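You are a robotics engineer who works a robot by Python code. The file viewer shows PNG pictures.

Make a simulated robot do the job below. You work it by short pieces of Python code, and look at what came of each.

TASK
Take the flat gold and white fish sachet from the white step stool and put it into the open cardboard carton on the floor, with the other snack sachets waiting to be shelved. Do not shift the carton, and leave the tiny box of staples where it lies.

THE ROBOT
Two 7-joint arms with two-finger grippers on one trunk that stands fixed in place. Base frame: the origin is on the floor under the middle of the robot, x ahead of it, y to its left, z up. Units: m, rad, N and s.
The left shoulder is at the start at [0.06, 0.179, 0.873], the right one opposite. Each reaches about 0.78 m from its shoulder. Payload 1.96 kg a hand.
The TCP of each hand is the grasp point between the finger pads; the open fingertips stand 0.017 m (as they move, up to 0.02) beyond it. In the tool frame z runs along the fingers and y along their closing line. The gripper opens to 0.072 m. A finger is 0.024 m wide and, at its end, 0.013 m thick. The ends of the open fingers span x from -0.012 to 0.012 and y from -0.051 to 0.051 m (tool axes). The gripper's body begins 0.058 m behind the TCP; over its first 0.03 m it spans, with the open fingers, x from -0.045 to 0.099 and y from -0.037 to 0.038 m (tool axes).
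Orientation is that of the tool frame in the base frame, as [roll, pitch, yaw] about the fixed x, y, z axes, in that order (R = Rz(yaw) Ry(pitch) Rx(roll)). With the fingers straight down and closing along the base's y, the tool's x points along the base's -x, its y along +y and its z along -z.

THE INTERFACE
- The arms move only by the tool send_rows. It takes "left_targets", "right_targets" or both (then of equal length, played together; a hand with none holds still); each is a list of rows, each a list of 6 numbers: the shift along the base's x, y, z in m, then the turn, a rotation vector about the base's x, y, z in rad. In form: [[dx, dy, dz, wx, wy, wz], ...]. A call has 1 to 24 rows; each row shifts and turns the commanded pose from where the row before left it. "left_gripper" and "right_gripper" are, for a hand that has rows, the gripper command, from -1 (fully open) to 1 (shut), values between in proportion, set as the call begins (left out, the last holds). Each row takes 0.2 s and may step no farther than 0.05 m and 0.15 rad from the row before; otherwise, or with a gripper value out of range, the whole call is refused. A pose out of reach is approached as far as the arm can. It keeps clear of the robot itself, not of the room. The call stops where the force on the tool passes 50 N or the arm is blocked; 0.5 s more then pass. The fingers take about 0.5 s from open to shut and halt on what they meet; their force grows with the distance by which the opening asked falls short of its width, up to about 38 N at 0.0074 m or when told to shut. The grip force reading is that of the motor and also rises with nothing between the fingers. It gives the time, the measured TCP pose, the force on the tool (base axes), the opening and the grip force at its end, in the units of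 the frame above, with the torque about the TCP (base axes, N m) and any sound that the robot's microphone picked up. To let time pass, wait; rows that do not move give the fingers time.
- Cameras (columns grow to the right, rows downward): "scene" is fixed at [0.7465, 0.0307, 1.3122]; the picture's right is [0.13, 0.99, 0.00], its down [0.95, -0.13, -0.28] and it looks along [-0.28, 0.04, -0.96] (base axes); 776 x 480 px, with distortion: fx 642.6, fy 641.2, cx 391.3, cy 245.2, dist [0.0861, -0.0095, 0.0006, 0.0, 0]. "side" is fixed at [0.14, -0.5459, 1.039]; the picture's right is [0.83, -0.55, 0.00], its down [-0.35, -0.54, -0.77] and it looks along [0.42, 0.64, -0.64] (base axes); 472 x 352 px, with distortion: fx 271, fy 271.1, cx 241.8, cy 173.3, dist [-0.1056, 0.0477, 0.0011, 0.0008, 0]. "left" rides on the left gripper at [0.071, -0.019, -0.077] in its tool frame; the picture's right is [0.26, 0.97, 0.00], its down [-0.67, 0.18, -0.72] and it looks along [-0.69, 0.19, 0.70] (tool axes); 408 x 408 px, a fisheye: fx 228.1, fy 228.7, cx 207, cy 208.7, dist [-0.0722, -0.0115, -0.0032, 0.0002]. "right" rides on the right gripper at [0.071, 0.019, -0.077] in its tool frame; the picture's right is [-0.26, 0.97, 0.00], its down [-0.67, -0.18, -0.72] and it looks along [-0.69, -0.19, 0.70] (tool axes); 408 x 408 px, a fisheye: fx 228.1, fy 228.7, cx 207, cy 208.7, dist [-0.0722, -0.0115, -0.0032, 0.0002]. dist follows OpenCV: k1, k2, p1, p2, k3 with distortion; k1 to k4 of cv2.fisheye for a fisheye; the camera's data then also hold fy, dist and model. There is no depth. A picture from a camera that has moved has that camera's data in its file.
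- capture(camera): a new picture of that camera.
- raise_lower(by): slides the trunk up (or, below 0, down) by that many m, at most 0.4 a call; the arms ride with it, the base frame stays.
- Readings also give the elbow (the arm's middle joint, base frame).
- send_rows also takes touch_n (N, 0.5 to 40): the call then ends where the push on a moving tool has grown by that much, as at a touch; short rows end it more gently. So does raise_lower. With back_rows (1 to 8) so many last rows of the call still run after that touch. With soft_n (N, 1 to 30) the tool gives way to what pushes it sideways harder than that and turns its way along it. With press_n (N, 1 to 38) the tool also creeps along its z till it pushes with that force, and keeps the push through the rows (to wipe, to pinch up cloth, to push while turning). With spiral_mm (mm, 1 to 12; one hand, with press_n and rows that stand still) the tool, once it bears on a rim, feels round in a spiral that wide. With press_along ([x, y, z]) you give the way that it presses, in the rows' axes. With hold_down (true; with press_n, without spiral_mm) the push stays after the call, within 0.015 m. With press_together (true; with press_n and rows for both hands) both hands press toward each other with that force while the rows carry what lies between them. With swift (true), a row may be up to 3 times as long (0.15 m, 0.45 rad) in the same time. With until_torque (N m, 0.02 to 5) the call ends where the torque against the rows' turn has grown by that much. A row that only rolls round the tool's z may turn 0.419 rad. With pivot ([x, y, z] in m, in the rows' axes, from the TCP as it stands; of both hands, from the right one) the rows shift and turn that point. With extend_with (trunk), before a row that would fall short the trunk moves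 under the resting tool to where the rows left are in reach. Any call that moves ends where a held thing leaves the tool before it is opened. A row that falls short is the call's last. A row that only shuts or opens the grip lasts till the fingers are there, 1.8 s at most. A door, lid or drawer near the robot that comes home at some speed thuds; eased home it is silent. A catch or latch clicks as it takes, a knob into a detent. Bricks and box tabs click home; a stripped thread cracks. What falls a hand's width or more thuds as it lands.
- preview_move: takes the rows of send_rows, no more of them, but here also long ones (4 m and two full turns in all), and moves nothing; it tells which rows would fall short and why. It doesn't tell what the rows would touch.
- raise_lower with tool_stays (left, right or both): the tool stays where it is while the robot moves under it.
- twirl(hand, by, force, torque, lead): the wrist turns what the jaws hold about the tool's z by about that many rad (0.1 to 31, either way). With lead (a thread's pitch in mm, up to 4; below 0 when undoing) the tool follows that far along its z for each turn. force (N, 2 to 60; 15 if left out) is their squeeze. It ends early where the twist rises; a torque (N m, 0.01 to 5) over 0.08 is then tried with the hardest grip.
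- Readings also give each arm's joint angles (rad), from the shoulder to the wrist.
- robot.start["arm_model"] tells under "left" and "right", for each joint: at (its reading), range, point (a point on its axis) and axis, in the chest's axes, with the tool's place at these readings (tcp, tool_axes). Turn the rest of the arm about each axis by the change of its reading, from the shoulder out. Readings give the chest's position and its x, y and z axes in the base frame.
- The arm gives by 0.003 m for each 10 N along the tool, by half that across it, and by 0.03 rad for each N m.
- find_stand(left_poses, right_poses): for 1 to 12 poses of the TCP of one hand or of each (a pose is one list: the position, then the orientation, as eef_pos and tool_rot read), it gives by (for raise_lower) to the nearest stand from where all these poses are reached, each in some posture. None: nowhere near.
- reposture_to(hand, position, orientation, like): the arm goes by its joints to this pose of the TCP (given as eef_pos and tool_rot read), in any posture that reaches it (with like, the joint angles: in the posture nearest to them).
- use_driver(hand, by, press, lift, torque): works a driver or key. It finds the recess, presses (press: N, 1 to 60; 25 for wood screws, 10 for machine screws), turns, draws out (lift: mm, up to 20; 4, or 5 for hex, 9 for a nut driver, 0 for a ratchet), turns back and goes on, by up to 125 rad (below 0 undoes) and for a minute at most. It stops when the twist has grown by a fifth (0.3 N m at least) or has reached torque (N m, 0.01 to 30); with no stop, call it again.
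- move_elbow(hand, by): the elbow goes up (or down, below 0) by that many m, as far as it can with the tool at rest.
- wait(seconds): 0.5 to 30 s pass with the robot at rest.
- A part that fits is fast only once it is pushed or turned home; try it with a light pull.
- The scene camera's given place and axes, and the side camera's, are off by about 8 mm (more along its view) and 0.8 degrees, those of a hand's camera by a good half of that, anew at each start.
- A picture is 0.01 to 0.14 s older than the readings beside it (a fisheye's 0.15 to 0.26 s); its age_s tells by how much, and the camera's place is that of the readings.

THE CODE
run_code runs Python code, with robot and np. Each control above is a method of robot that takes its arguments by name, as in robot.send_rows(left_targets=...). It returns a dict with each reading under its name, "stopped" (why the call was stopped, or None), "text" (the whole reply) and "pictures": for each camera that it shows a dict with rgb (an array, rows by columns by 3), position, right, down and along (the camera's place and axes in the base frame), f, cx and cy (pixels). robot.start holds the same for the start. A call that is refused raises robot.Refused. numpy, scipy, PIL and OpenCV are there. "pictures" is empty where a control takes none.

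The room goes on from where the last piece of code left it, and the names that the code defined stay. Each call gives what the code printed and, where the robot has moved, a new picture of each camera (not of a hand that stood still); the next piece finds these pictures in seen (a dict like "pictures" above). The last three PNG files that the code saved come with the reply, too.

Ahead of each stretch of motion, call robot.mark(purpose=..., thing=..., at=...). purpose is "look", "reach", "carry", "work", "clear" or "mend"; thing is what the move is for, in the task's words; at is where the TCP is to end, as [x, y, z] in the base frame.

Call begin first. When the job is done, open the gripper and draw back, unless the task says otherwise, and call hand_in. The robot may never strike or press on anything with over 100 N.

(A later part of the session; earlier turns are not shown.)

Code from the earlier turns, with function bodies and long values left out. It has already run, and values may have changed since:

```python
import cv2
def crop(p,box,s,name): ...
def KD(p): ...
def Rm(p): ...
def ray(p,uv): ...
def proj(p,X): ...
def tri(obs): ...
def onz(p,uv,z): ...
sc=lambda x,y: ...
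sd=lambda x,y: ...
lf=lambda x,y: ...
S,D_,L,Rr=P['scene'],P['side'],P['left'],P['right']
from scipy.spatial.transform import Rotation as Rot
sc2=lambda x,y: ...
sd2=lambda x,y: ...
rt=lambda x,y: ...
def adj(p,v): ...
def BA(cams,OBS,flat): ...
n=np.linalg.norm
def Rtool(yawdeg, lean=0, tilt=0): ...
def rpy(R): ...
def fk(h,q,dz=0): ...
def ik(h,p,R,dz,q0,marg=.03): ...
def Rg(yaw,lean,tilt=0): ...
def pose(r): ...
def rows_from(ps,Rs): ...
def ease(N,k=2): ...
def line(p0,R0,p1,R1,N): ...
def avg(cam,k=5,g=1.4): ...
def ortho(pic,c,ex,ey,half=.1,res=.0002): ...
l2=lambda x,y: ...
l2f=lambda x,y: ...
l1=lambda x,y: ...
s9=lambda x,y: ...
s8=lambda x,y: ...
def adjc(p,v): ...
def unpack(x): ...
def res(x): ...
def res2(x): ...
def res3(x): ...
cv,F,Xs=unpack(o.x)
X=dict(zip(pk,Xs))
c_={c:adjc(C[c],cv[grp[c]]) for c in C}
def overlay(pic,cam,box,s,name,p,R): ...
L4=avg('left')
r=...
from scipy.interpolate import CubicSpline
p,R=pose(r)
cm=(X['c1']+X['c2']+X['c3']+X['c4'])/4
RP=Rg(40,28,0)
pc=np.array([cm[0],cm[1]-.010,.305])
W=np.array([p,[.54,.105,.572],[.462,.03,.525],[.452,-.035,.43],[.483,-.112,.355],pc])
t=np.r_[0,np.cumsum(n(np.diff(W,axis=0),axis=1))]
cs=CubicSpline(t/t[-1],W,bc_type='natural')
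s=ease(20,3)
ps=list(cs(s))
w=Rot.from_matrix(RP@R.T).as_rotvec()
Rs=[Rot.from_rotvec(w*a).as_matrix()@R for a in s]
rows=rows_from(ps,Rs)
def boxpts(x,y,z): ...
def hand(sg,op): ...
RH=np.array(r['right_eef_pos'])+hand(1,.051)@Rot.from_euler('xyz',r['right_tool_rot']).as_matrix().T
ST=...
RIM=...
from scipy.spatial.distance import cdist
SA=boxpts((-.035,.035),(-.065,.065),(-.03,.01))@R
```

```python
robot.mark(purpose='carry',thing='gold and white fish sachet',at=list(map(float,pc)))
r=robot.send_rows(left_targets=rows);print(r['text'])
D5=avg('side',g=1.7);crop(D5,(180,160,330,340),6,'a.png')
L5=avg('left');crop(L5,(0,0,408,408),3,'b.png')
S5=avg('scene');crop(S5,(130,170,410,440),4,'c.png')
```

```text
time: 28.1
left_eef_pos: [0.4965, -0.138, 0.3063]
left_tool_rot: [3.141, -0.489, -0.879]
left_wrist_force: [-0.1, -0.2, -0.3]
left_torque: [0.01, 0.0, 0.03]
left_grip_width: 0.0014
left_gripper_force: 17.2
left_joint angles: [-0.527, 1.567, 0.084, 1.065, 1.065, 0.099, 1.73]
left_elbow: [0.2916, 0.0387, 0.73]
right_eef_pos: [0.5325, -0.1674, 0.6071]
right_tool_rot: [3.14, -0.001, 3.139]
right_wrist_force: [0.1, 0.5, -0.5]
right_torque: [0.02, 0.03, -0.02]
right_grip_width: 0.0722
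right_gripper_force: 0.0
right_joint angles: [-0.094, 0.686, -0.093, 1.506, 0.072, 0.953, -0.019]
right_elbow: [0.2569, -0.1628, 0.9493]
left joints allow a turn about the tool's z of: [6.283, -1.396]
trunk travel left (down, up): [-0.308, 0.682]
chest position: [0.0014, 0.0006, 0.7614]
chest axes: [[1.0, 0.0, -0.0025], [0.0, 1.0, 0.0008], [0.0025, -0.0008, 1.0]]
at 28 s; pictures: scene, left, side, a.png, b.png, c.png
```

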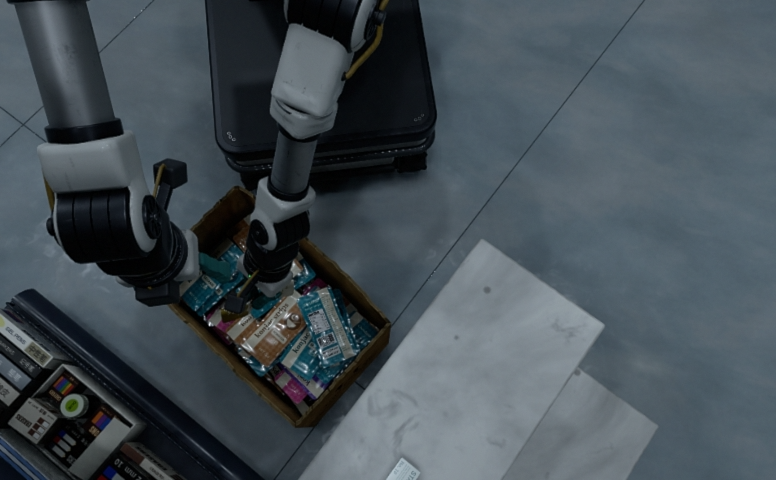

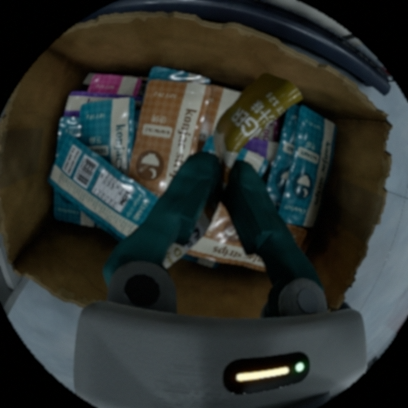

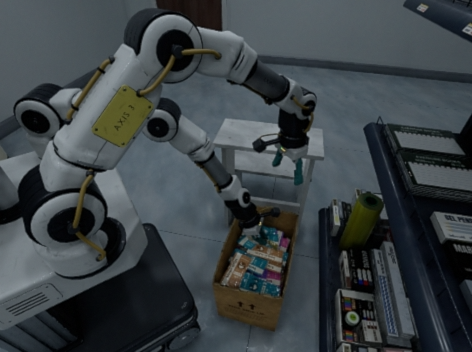

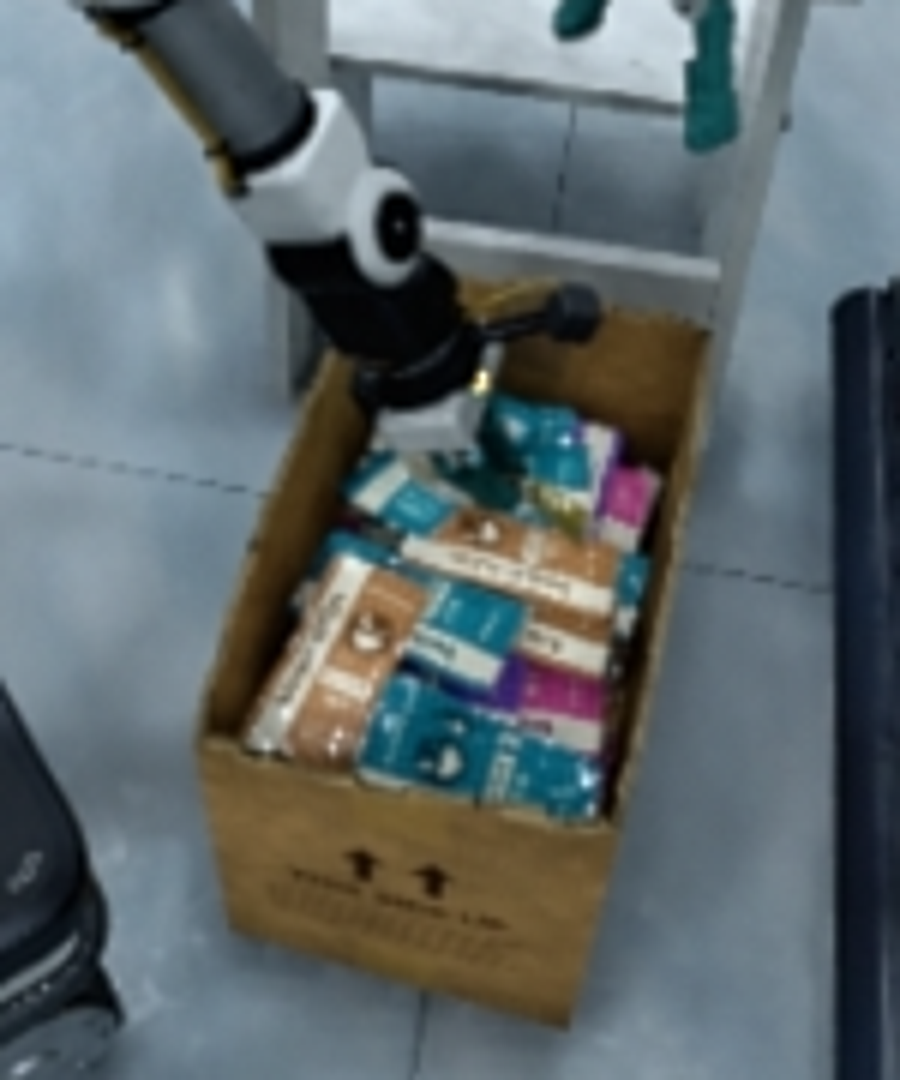

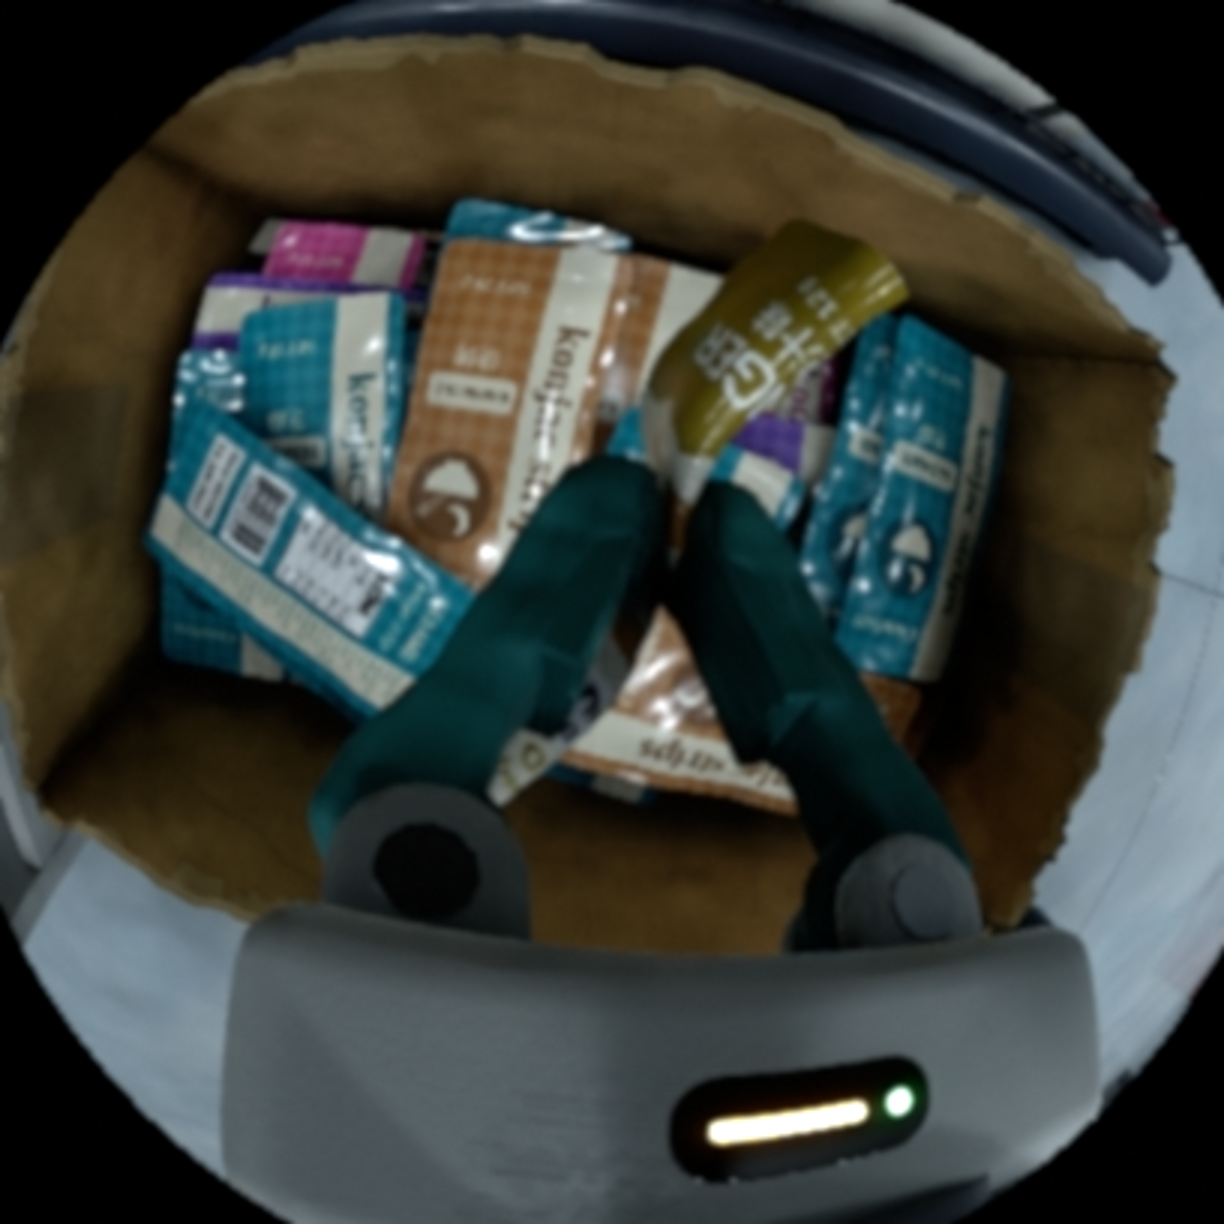

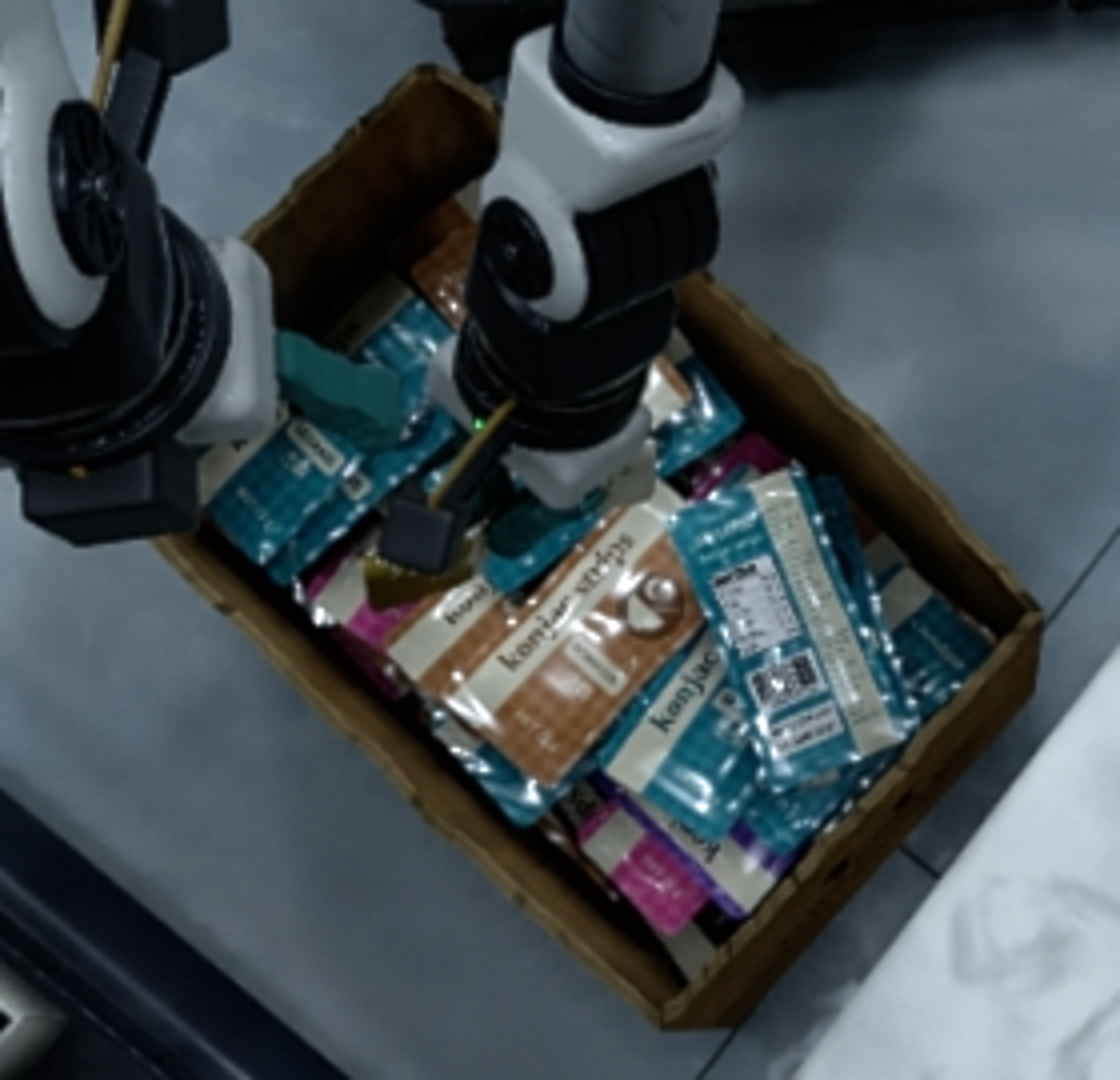

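```python
L5c=adjc(L5,cv[3])
print('heap',tri([(c_['S'],sc2(652,605)),(c_['D'],sd2(495,478)),(L5c,l2f(448,497))]),tri([(c_['S'],sc2(505,595)),(c_['D'],sd2(543,566))]))
p,R=pose(r)
robot.mark(purpose='carry',thing='gold and white fish sachet',at=[float(p[0]),float(p[1]),.217])
r=robot.raise_lower(by=float(.217-p[2]),touch_n=2.5);print(r['text'])
D5=avg('side',g=1.7);crop(D5,(180,160,330,340),6,'a.png')
L5=avg('left',g=1.7);crop(L5,(0,0,408,408),3,'b.png')
```

```text
heap (array([ 0.5219, -0.1002,  0.19  ]), [0.0016, 0.0007, 0.0019]) (array([ 0.5091, -0.1594,  0.1961]), [0.0006, 0.0006])
time: 34.1
left_eef_pos: [0.4971, -0.1387, 0.2174]
left_tool_rot: [-3.138, -0.491, -0.878]
left_wrist_force: [0.0, -0.4, 0.4]
left_torque: [0.01, -0.03, -0.02]
left_grip_width: 0.0014
left_gripper_force: 17.3
left_joint angles: [-0.513, 1.569, 0.106, 1.065, 0.972, 0.087, 1.799]
left_elbow: [0.2933, 0.0423, 0.6389]
right_eef_pos: [0.5323, -0.1666, 0.5188]
right_tool_rot: [3.14, -0.001, 3.139]
right_wrist_force: [0.1, 0.6, 0.2]
right_torque: [-0.04, -0.02, 0.0]
right_grip_width: 0.0722
right_gripper_force: 0.0
right_joint angles: [-0.093, 0.684, -0.091, 1.508, 0.07, 0.951, -0.019]
right_elbow: [0.2558, -0.1632, 0.8606]
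trunk travel left (down, up): [-0.219, 0.771]
chest position: [0.0014, -0.0016, 0.673]
chest axes: [[1.0, 0.0, -0.0024], [0.0, 1.0, 0.0007], [0.0024, -0.0007, 1.0]]
at 34 s; pictures: scene, right, left, side, a.png, b.png
```

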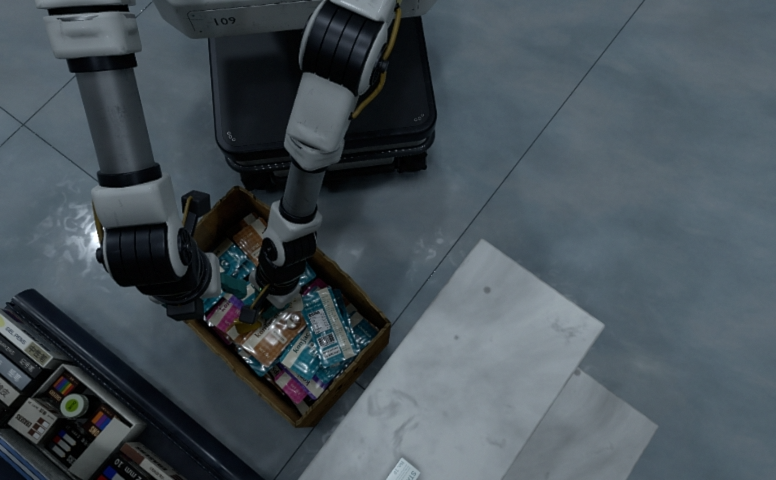

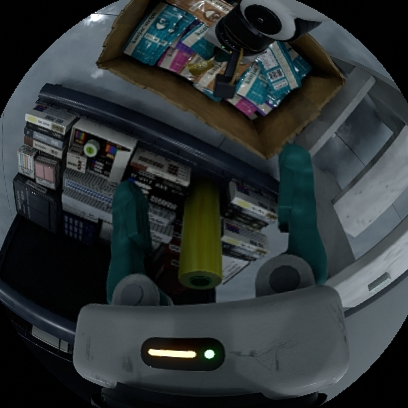

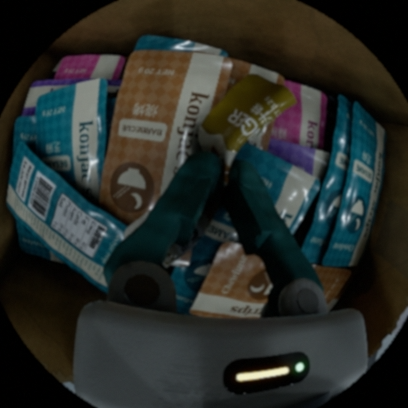

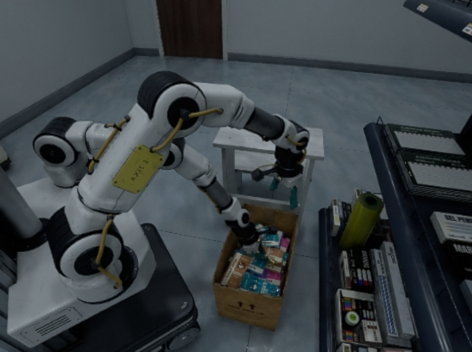

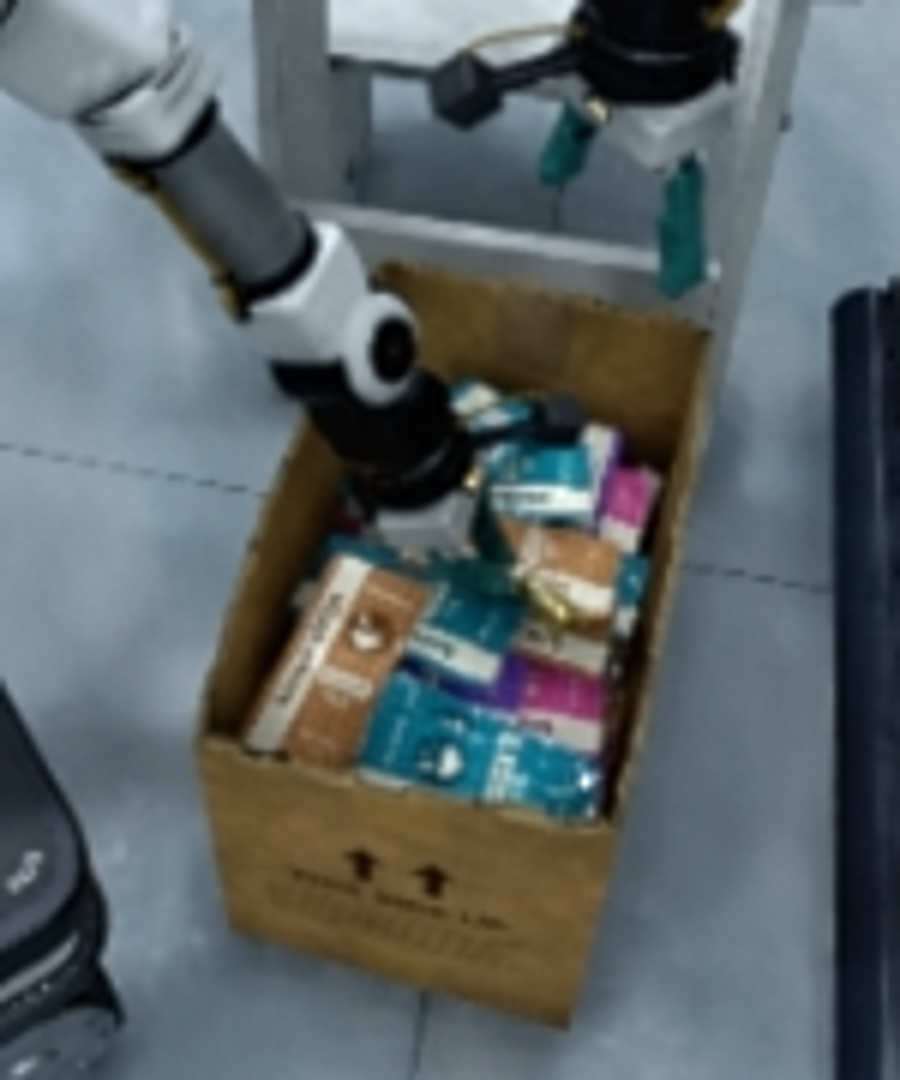

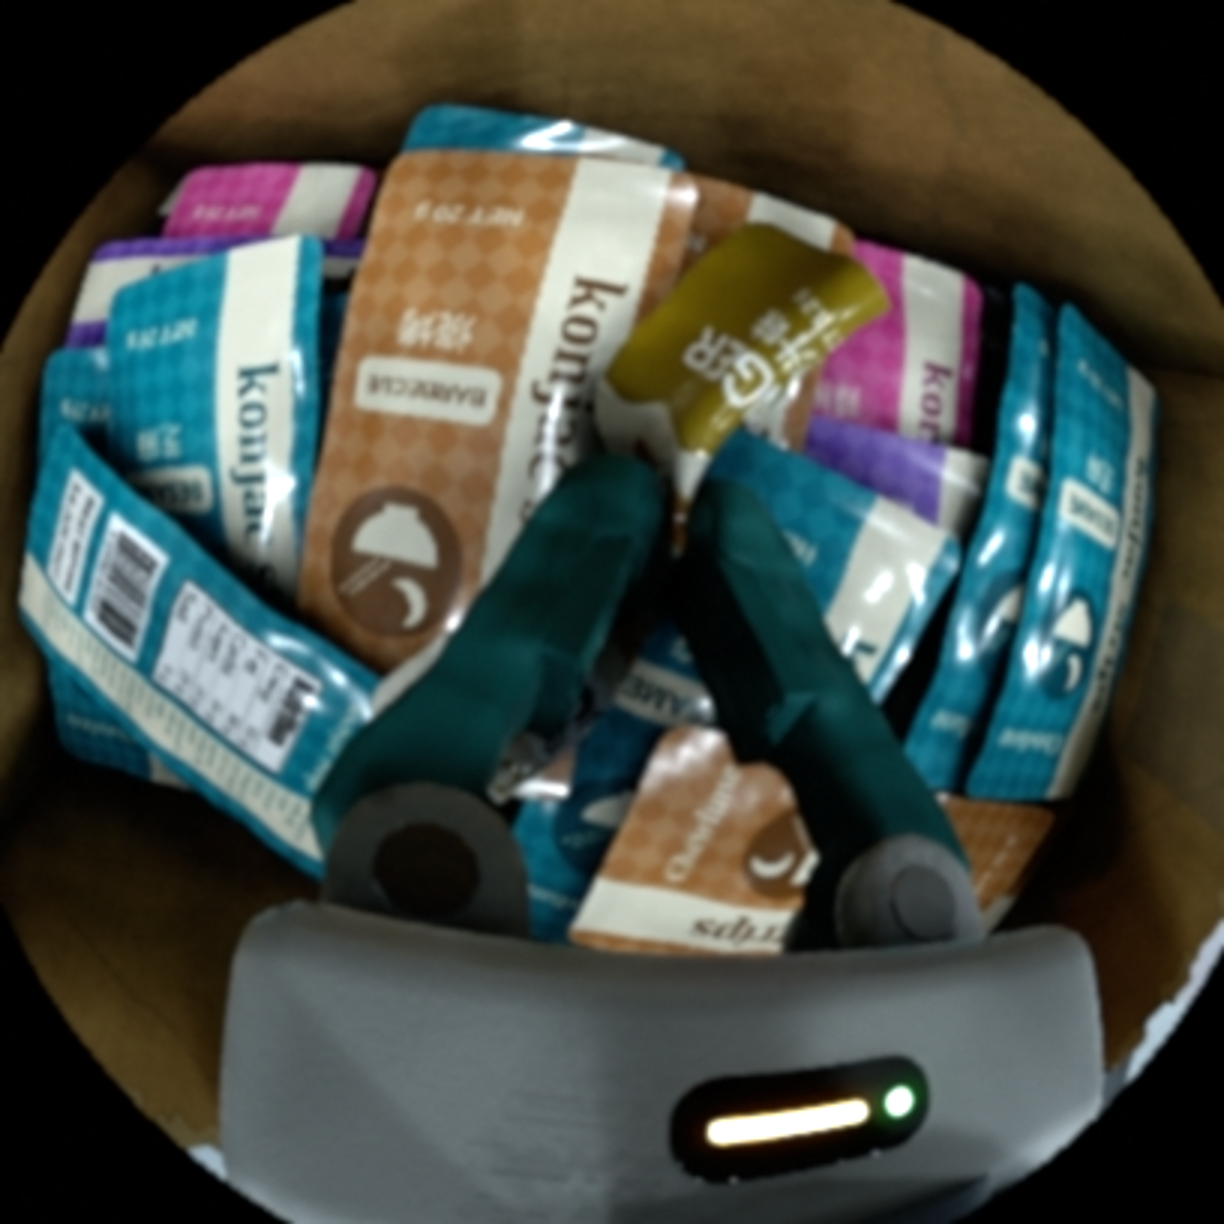

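```python
p,R=pose(r)
pe=np.array([.445,-.02,.375])
W=np.array([p+[0,0,.006],[.486,-.122,.27],[.462,-.07,.325],pe])
t=np.r_[0,np.cumsum(n(np.diff(W,axis=0),axis=1))];ps=list(CubicSpline(t/t[-1],W,bc_type='natural')(ease(10,2)))
rows=[[0]*6,[0,0,.002,0,0,0],[0,0,.002,0,0,0],[0,0,.001,0,0,0],[0,0,.001,0,0,0]]
back=rows_from(ps,[R]*len(ps))
RH=np.array(r['right_eef_pos'])+hand(1,.051)@Rot.from_euler('xyz',r['right_tool_rot']).as_matrix().T
cl=np.array([[cdist(a+hand(-1,.053)@R.T,o_).min() for o_ in(RH,ST,RIM)] for a in ps]).min(0);print(cl)
pv=robot.preview_move(left_targets=rows+back)['text'];print(pv)
if cl.min()>.025 and 'every row' in pv:
    robot.mark(purpose='clear',thing='gold and white fish sachet',at=list(map(float,pe)))
    r=robot.send_rows(left_targets=rows+back,left_gripper=-1);print(r['text'])
    crop(avg('side',g=1.7),(180,160,330,340),6,'a.png')
    crop(avg('left',g=1.5),(0,0,408,408),3,'b.png')
    crop(avg('scene'),(130,170,410,440),4,'c.png')
```

```text
[0.04391021 0.1323249  0.03402603]
every row is in reach
time: 38.4
left_eef_pos: [0.4454, -0.0195, 0.3748]
left_tool_rot: [-3.14, -0.488, -0.873]
left_wrist_force: [-0.5, 0.0, -1.1]
left_torque: [0.03, 0.01, 0.03]
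left_grip_width: 0.0718
left_gripper_force: 0.0
left_joint angles: [0.12, 0.944, 0.531, 1.995, 0.737, -0.15, 1.648]
left_elbow: [0.2963, 0.1907, 0.8077]
right_eef_pos: [0.5323, -0.1662, 0.5185]
right_tool_rot: [3.14, -0.001, 3.139]
right_wrist_force: [0.6, -0.4, -0.8]
right_torque: [0.02, 0.01, -0.01]
right_grip_width: 0.0722
right_gripper_force: 0.1
right_joint angles: [-0.093, 0.686, -0.091, 1.506, 0.07, 0.951, -0.019]
right_elbow: [0.2558, -0.1632, 0.8606]
left joints allow a turn about the tool's z of: [6.283, -2.618]
trunk travel left (down, up): [-0.219, 0.771]
chest position: [0.0014, -0.0013, 0.6731]
chest axes: [[1.0, 0.0, -0.0024], [0.0, 1.0, 0.0003], [0.0024, -0.0003, 1.0]]
at 38 s; pictures: scene, left, side, a.png, b.png, c.png
```

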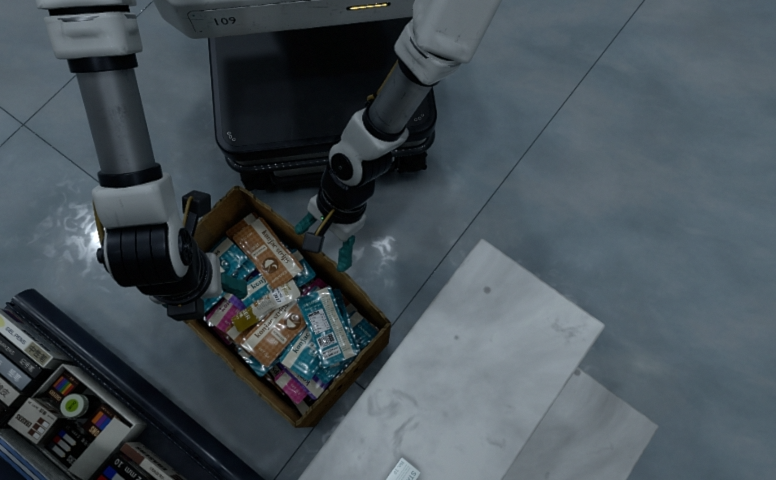

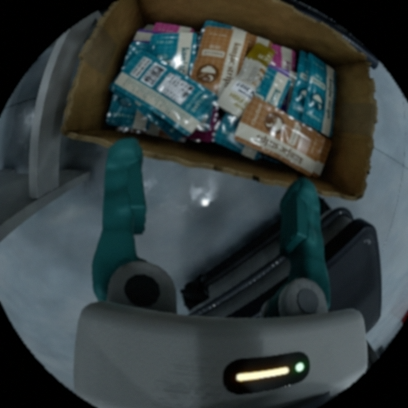

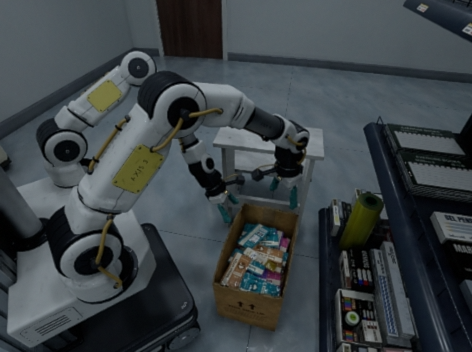

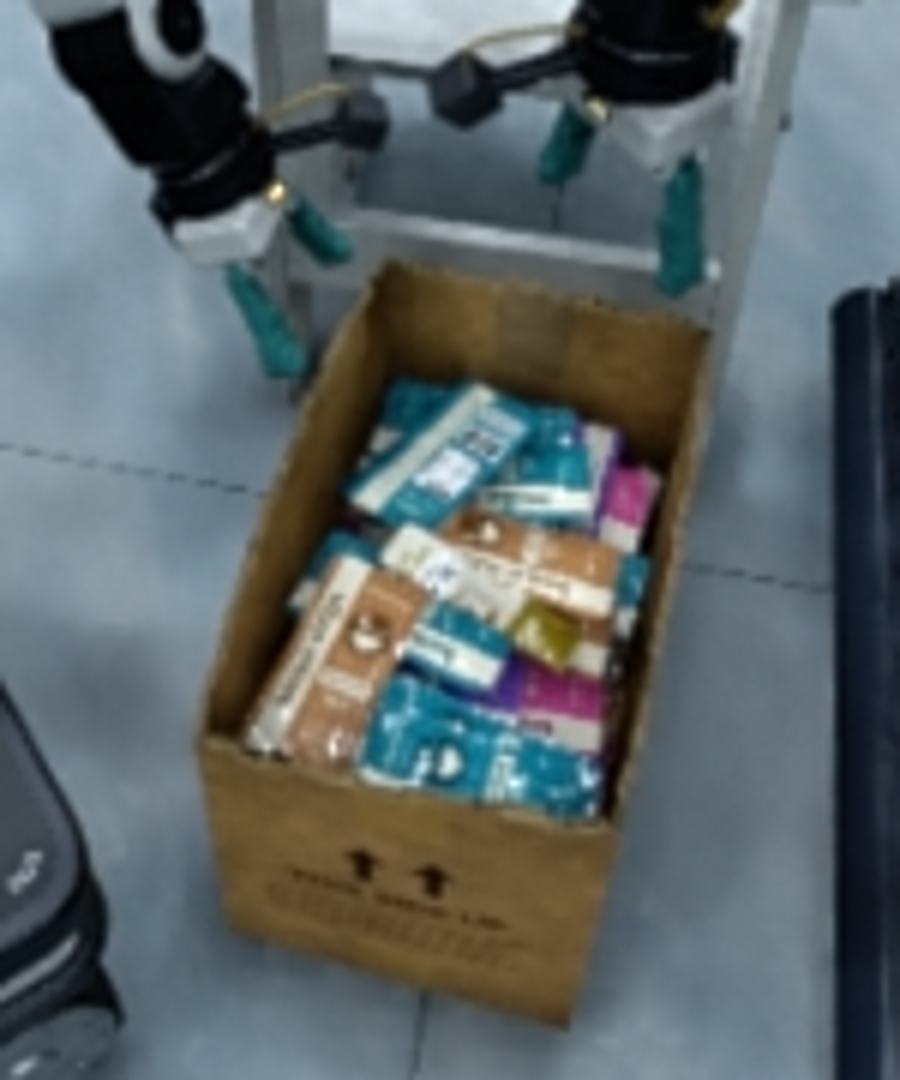

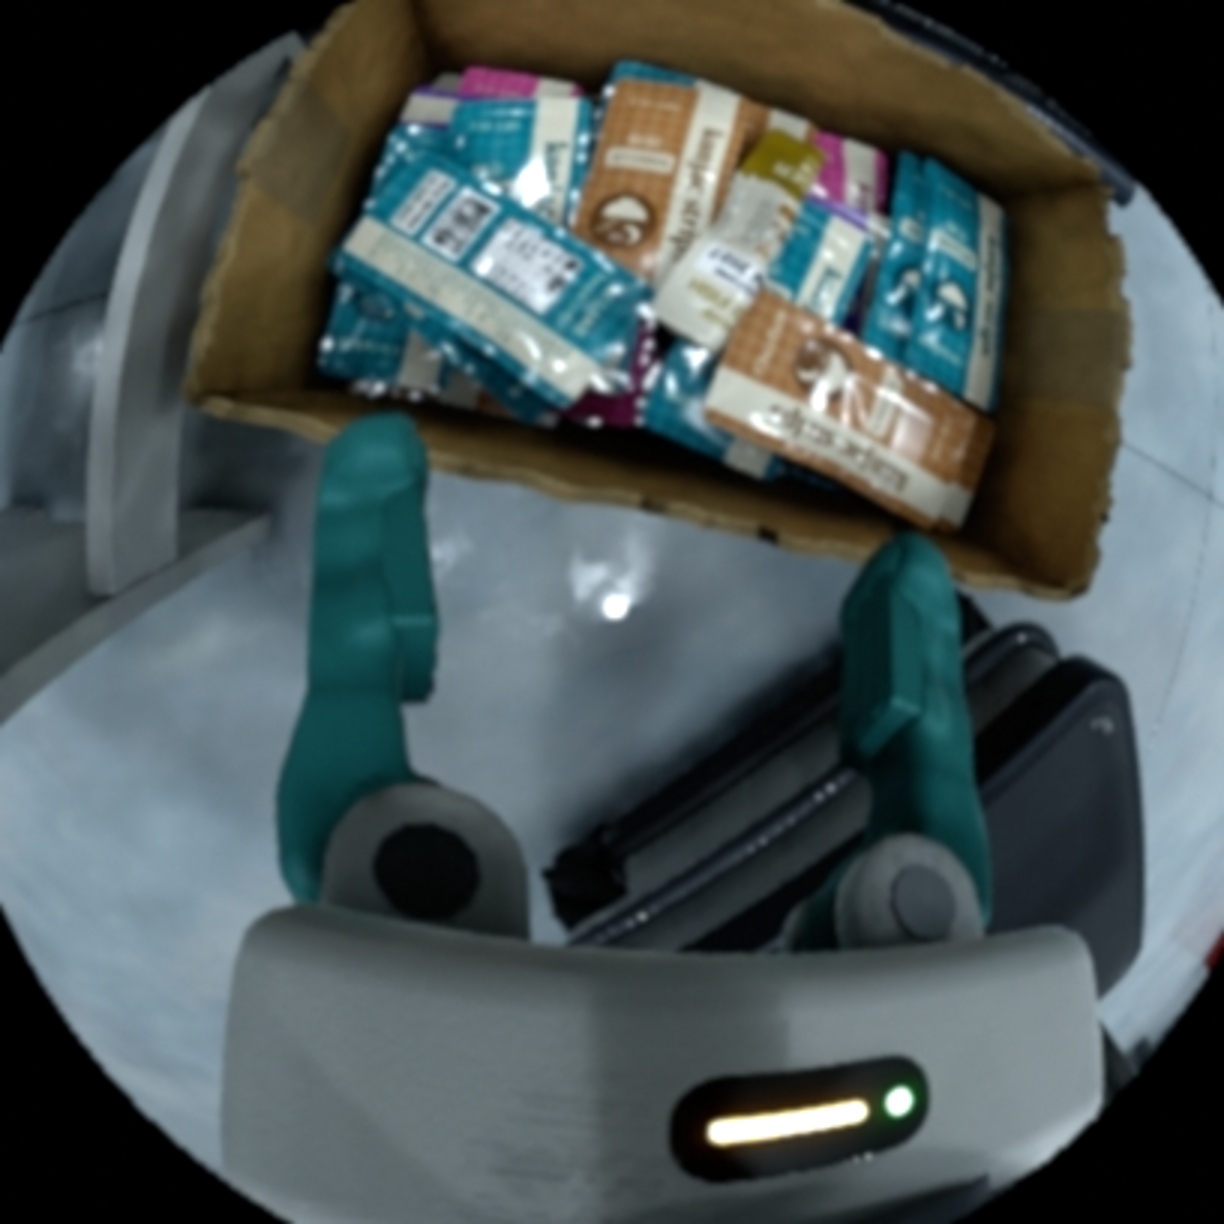

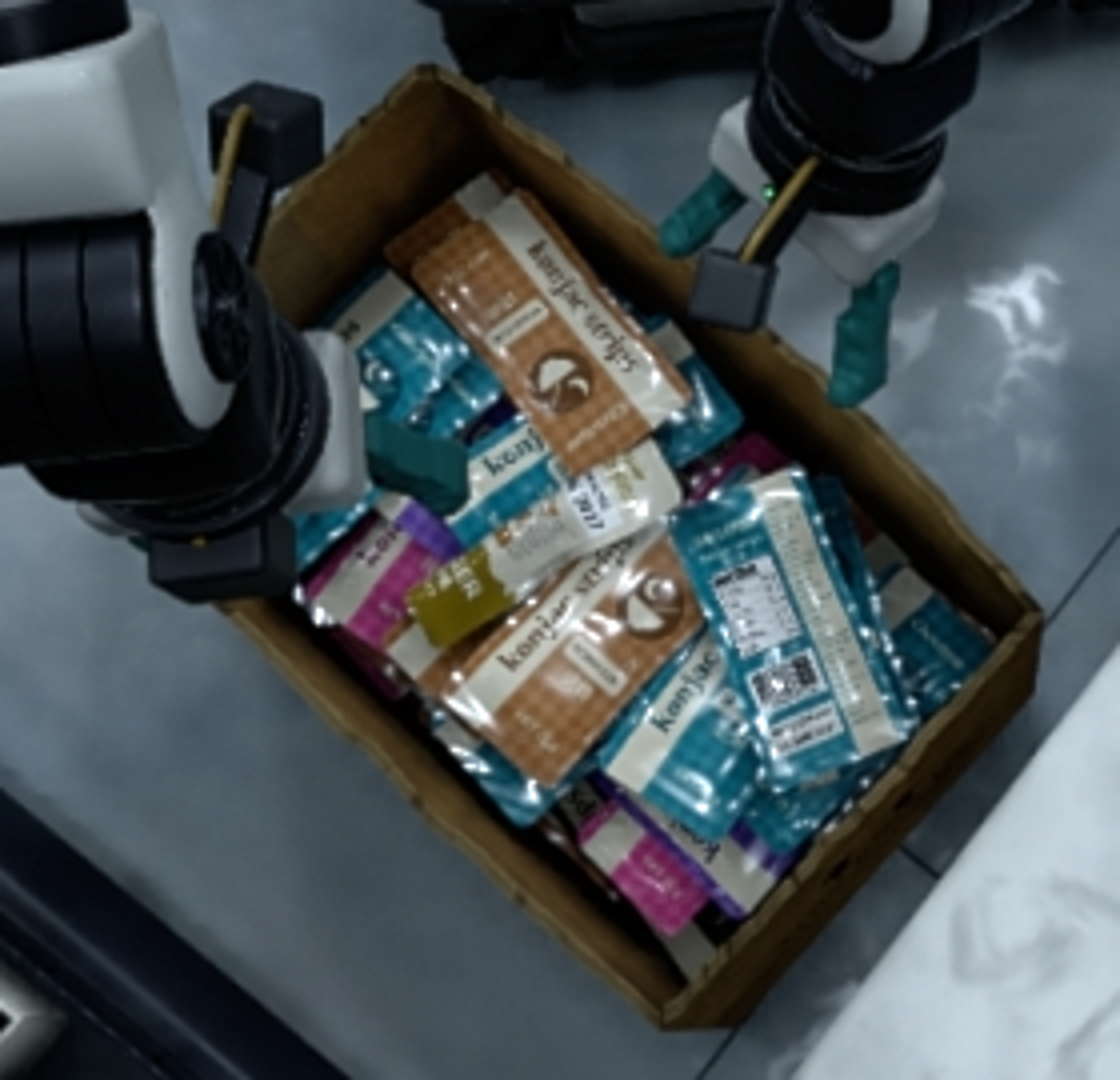

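```python
E=avg('scene',g=1)
g0=cv2.cvtColor(np.asarray(S['rgb']).astype(np.uint8),cv2.COLOR_RGB2GRAY);g1=cv2.cvtColor(E['rgb'].astype(np.uint8),cv2.COLOR_RGB2GRAY)
for nm,(x,y,h) in dict(c1=(237,190,10),c3=(298,420,10),c4=(386,324,10),staples=(403,465,9),stool=(600,325,10)).items():
    m=cv2.matchTemplate(g1[y-h-5:y+h+5,x-h-5:x+h+5],g0[y-h:y+h,x-h:x+h],cv2.TM_CCOEFF_NORMED);_,v,_,l=cv2.minMaxLoc(m);print(nm,np.array(l)-5,round(v,2))
E['rgb']=np.clip(E['rgb']*1.5,0,255);crop(E,(215,260,320,350),10,'a.png')
crop(avg('right',g=1.5),(140,0,300,130),7,'b.png')
```

```text
c1 [0 0] 0.99
c3 [0 0] 0.99
c4 [0 0] 0.98
staples [0 0] 1.0
stool [0 0] 1.0
at 38 s; pictures: a.png, b.png
```

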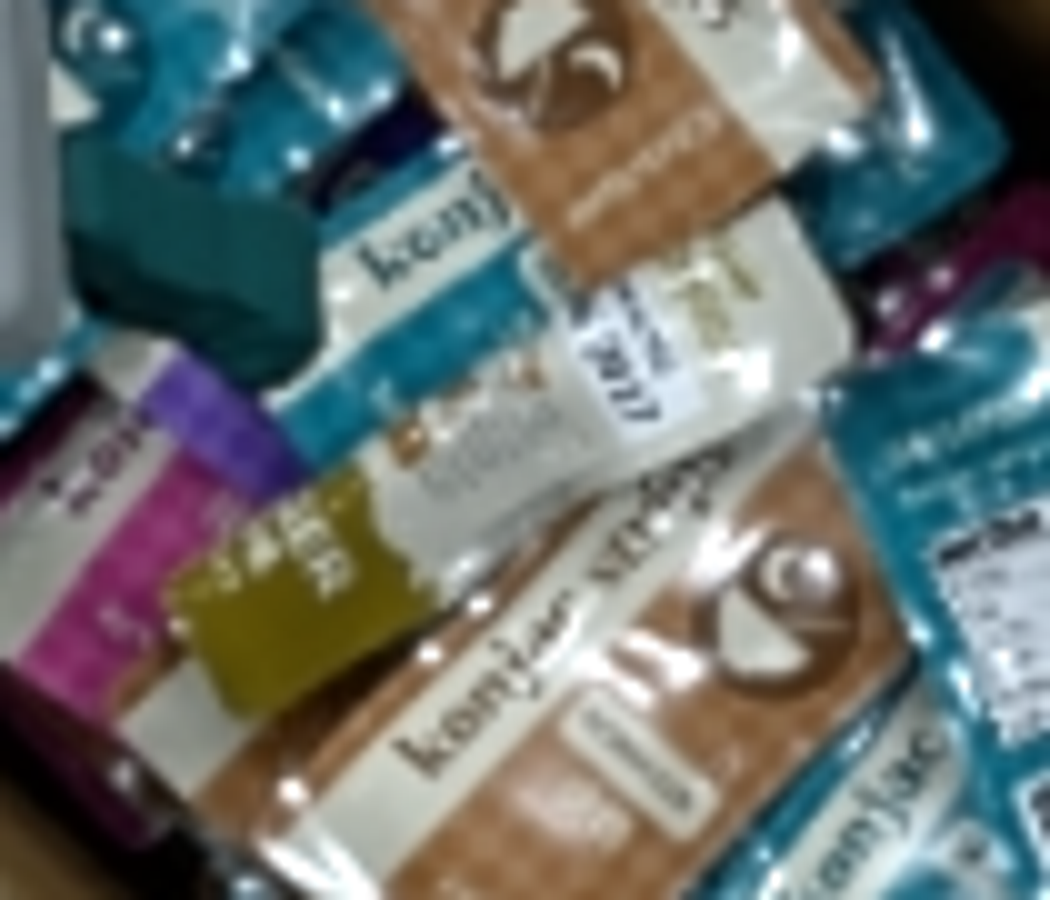

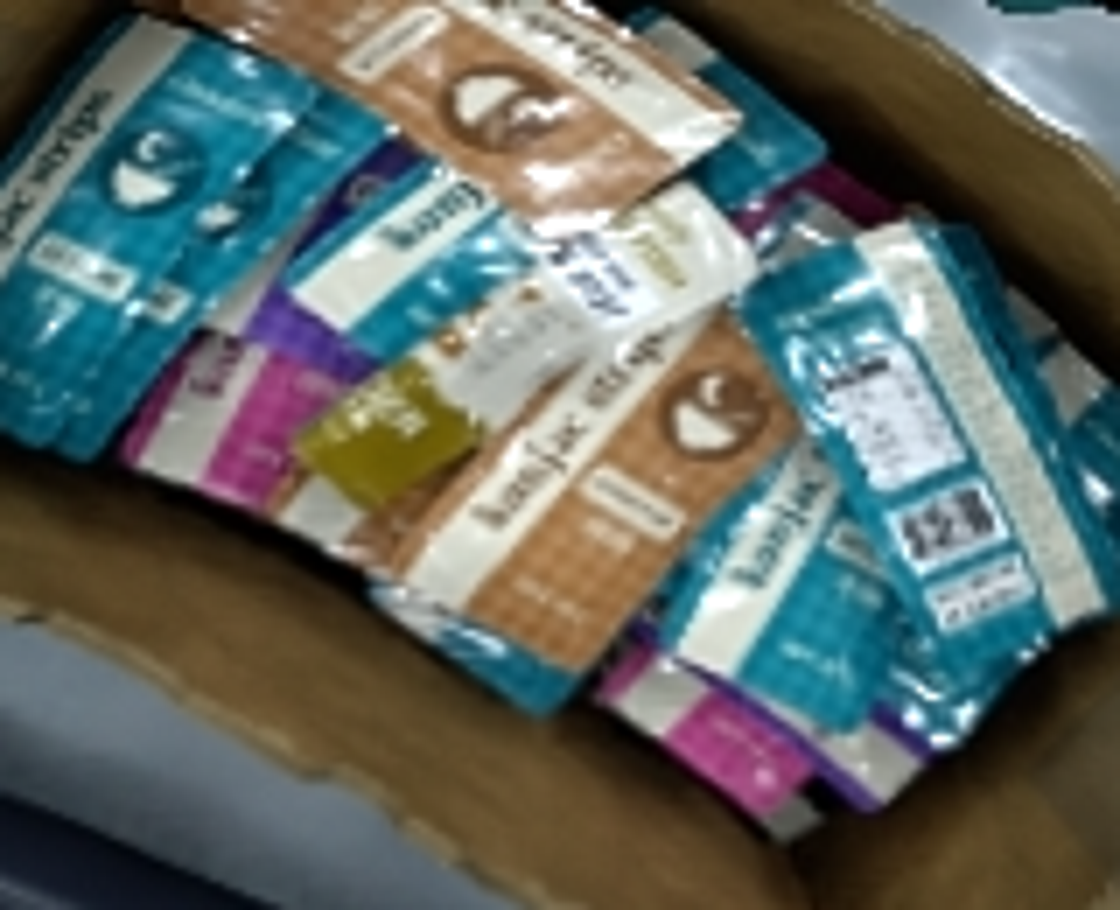

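Request:
hand_in()

```text
Handed in.
```

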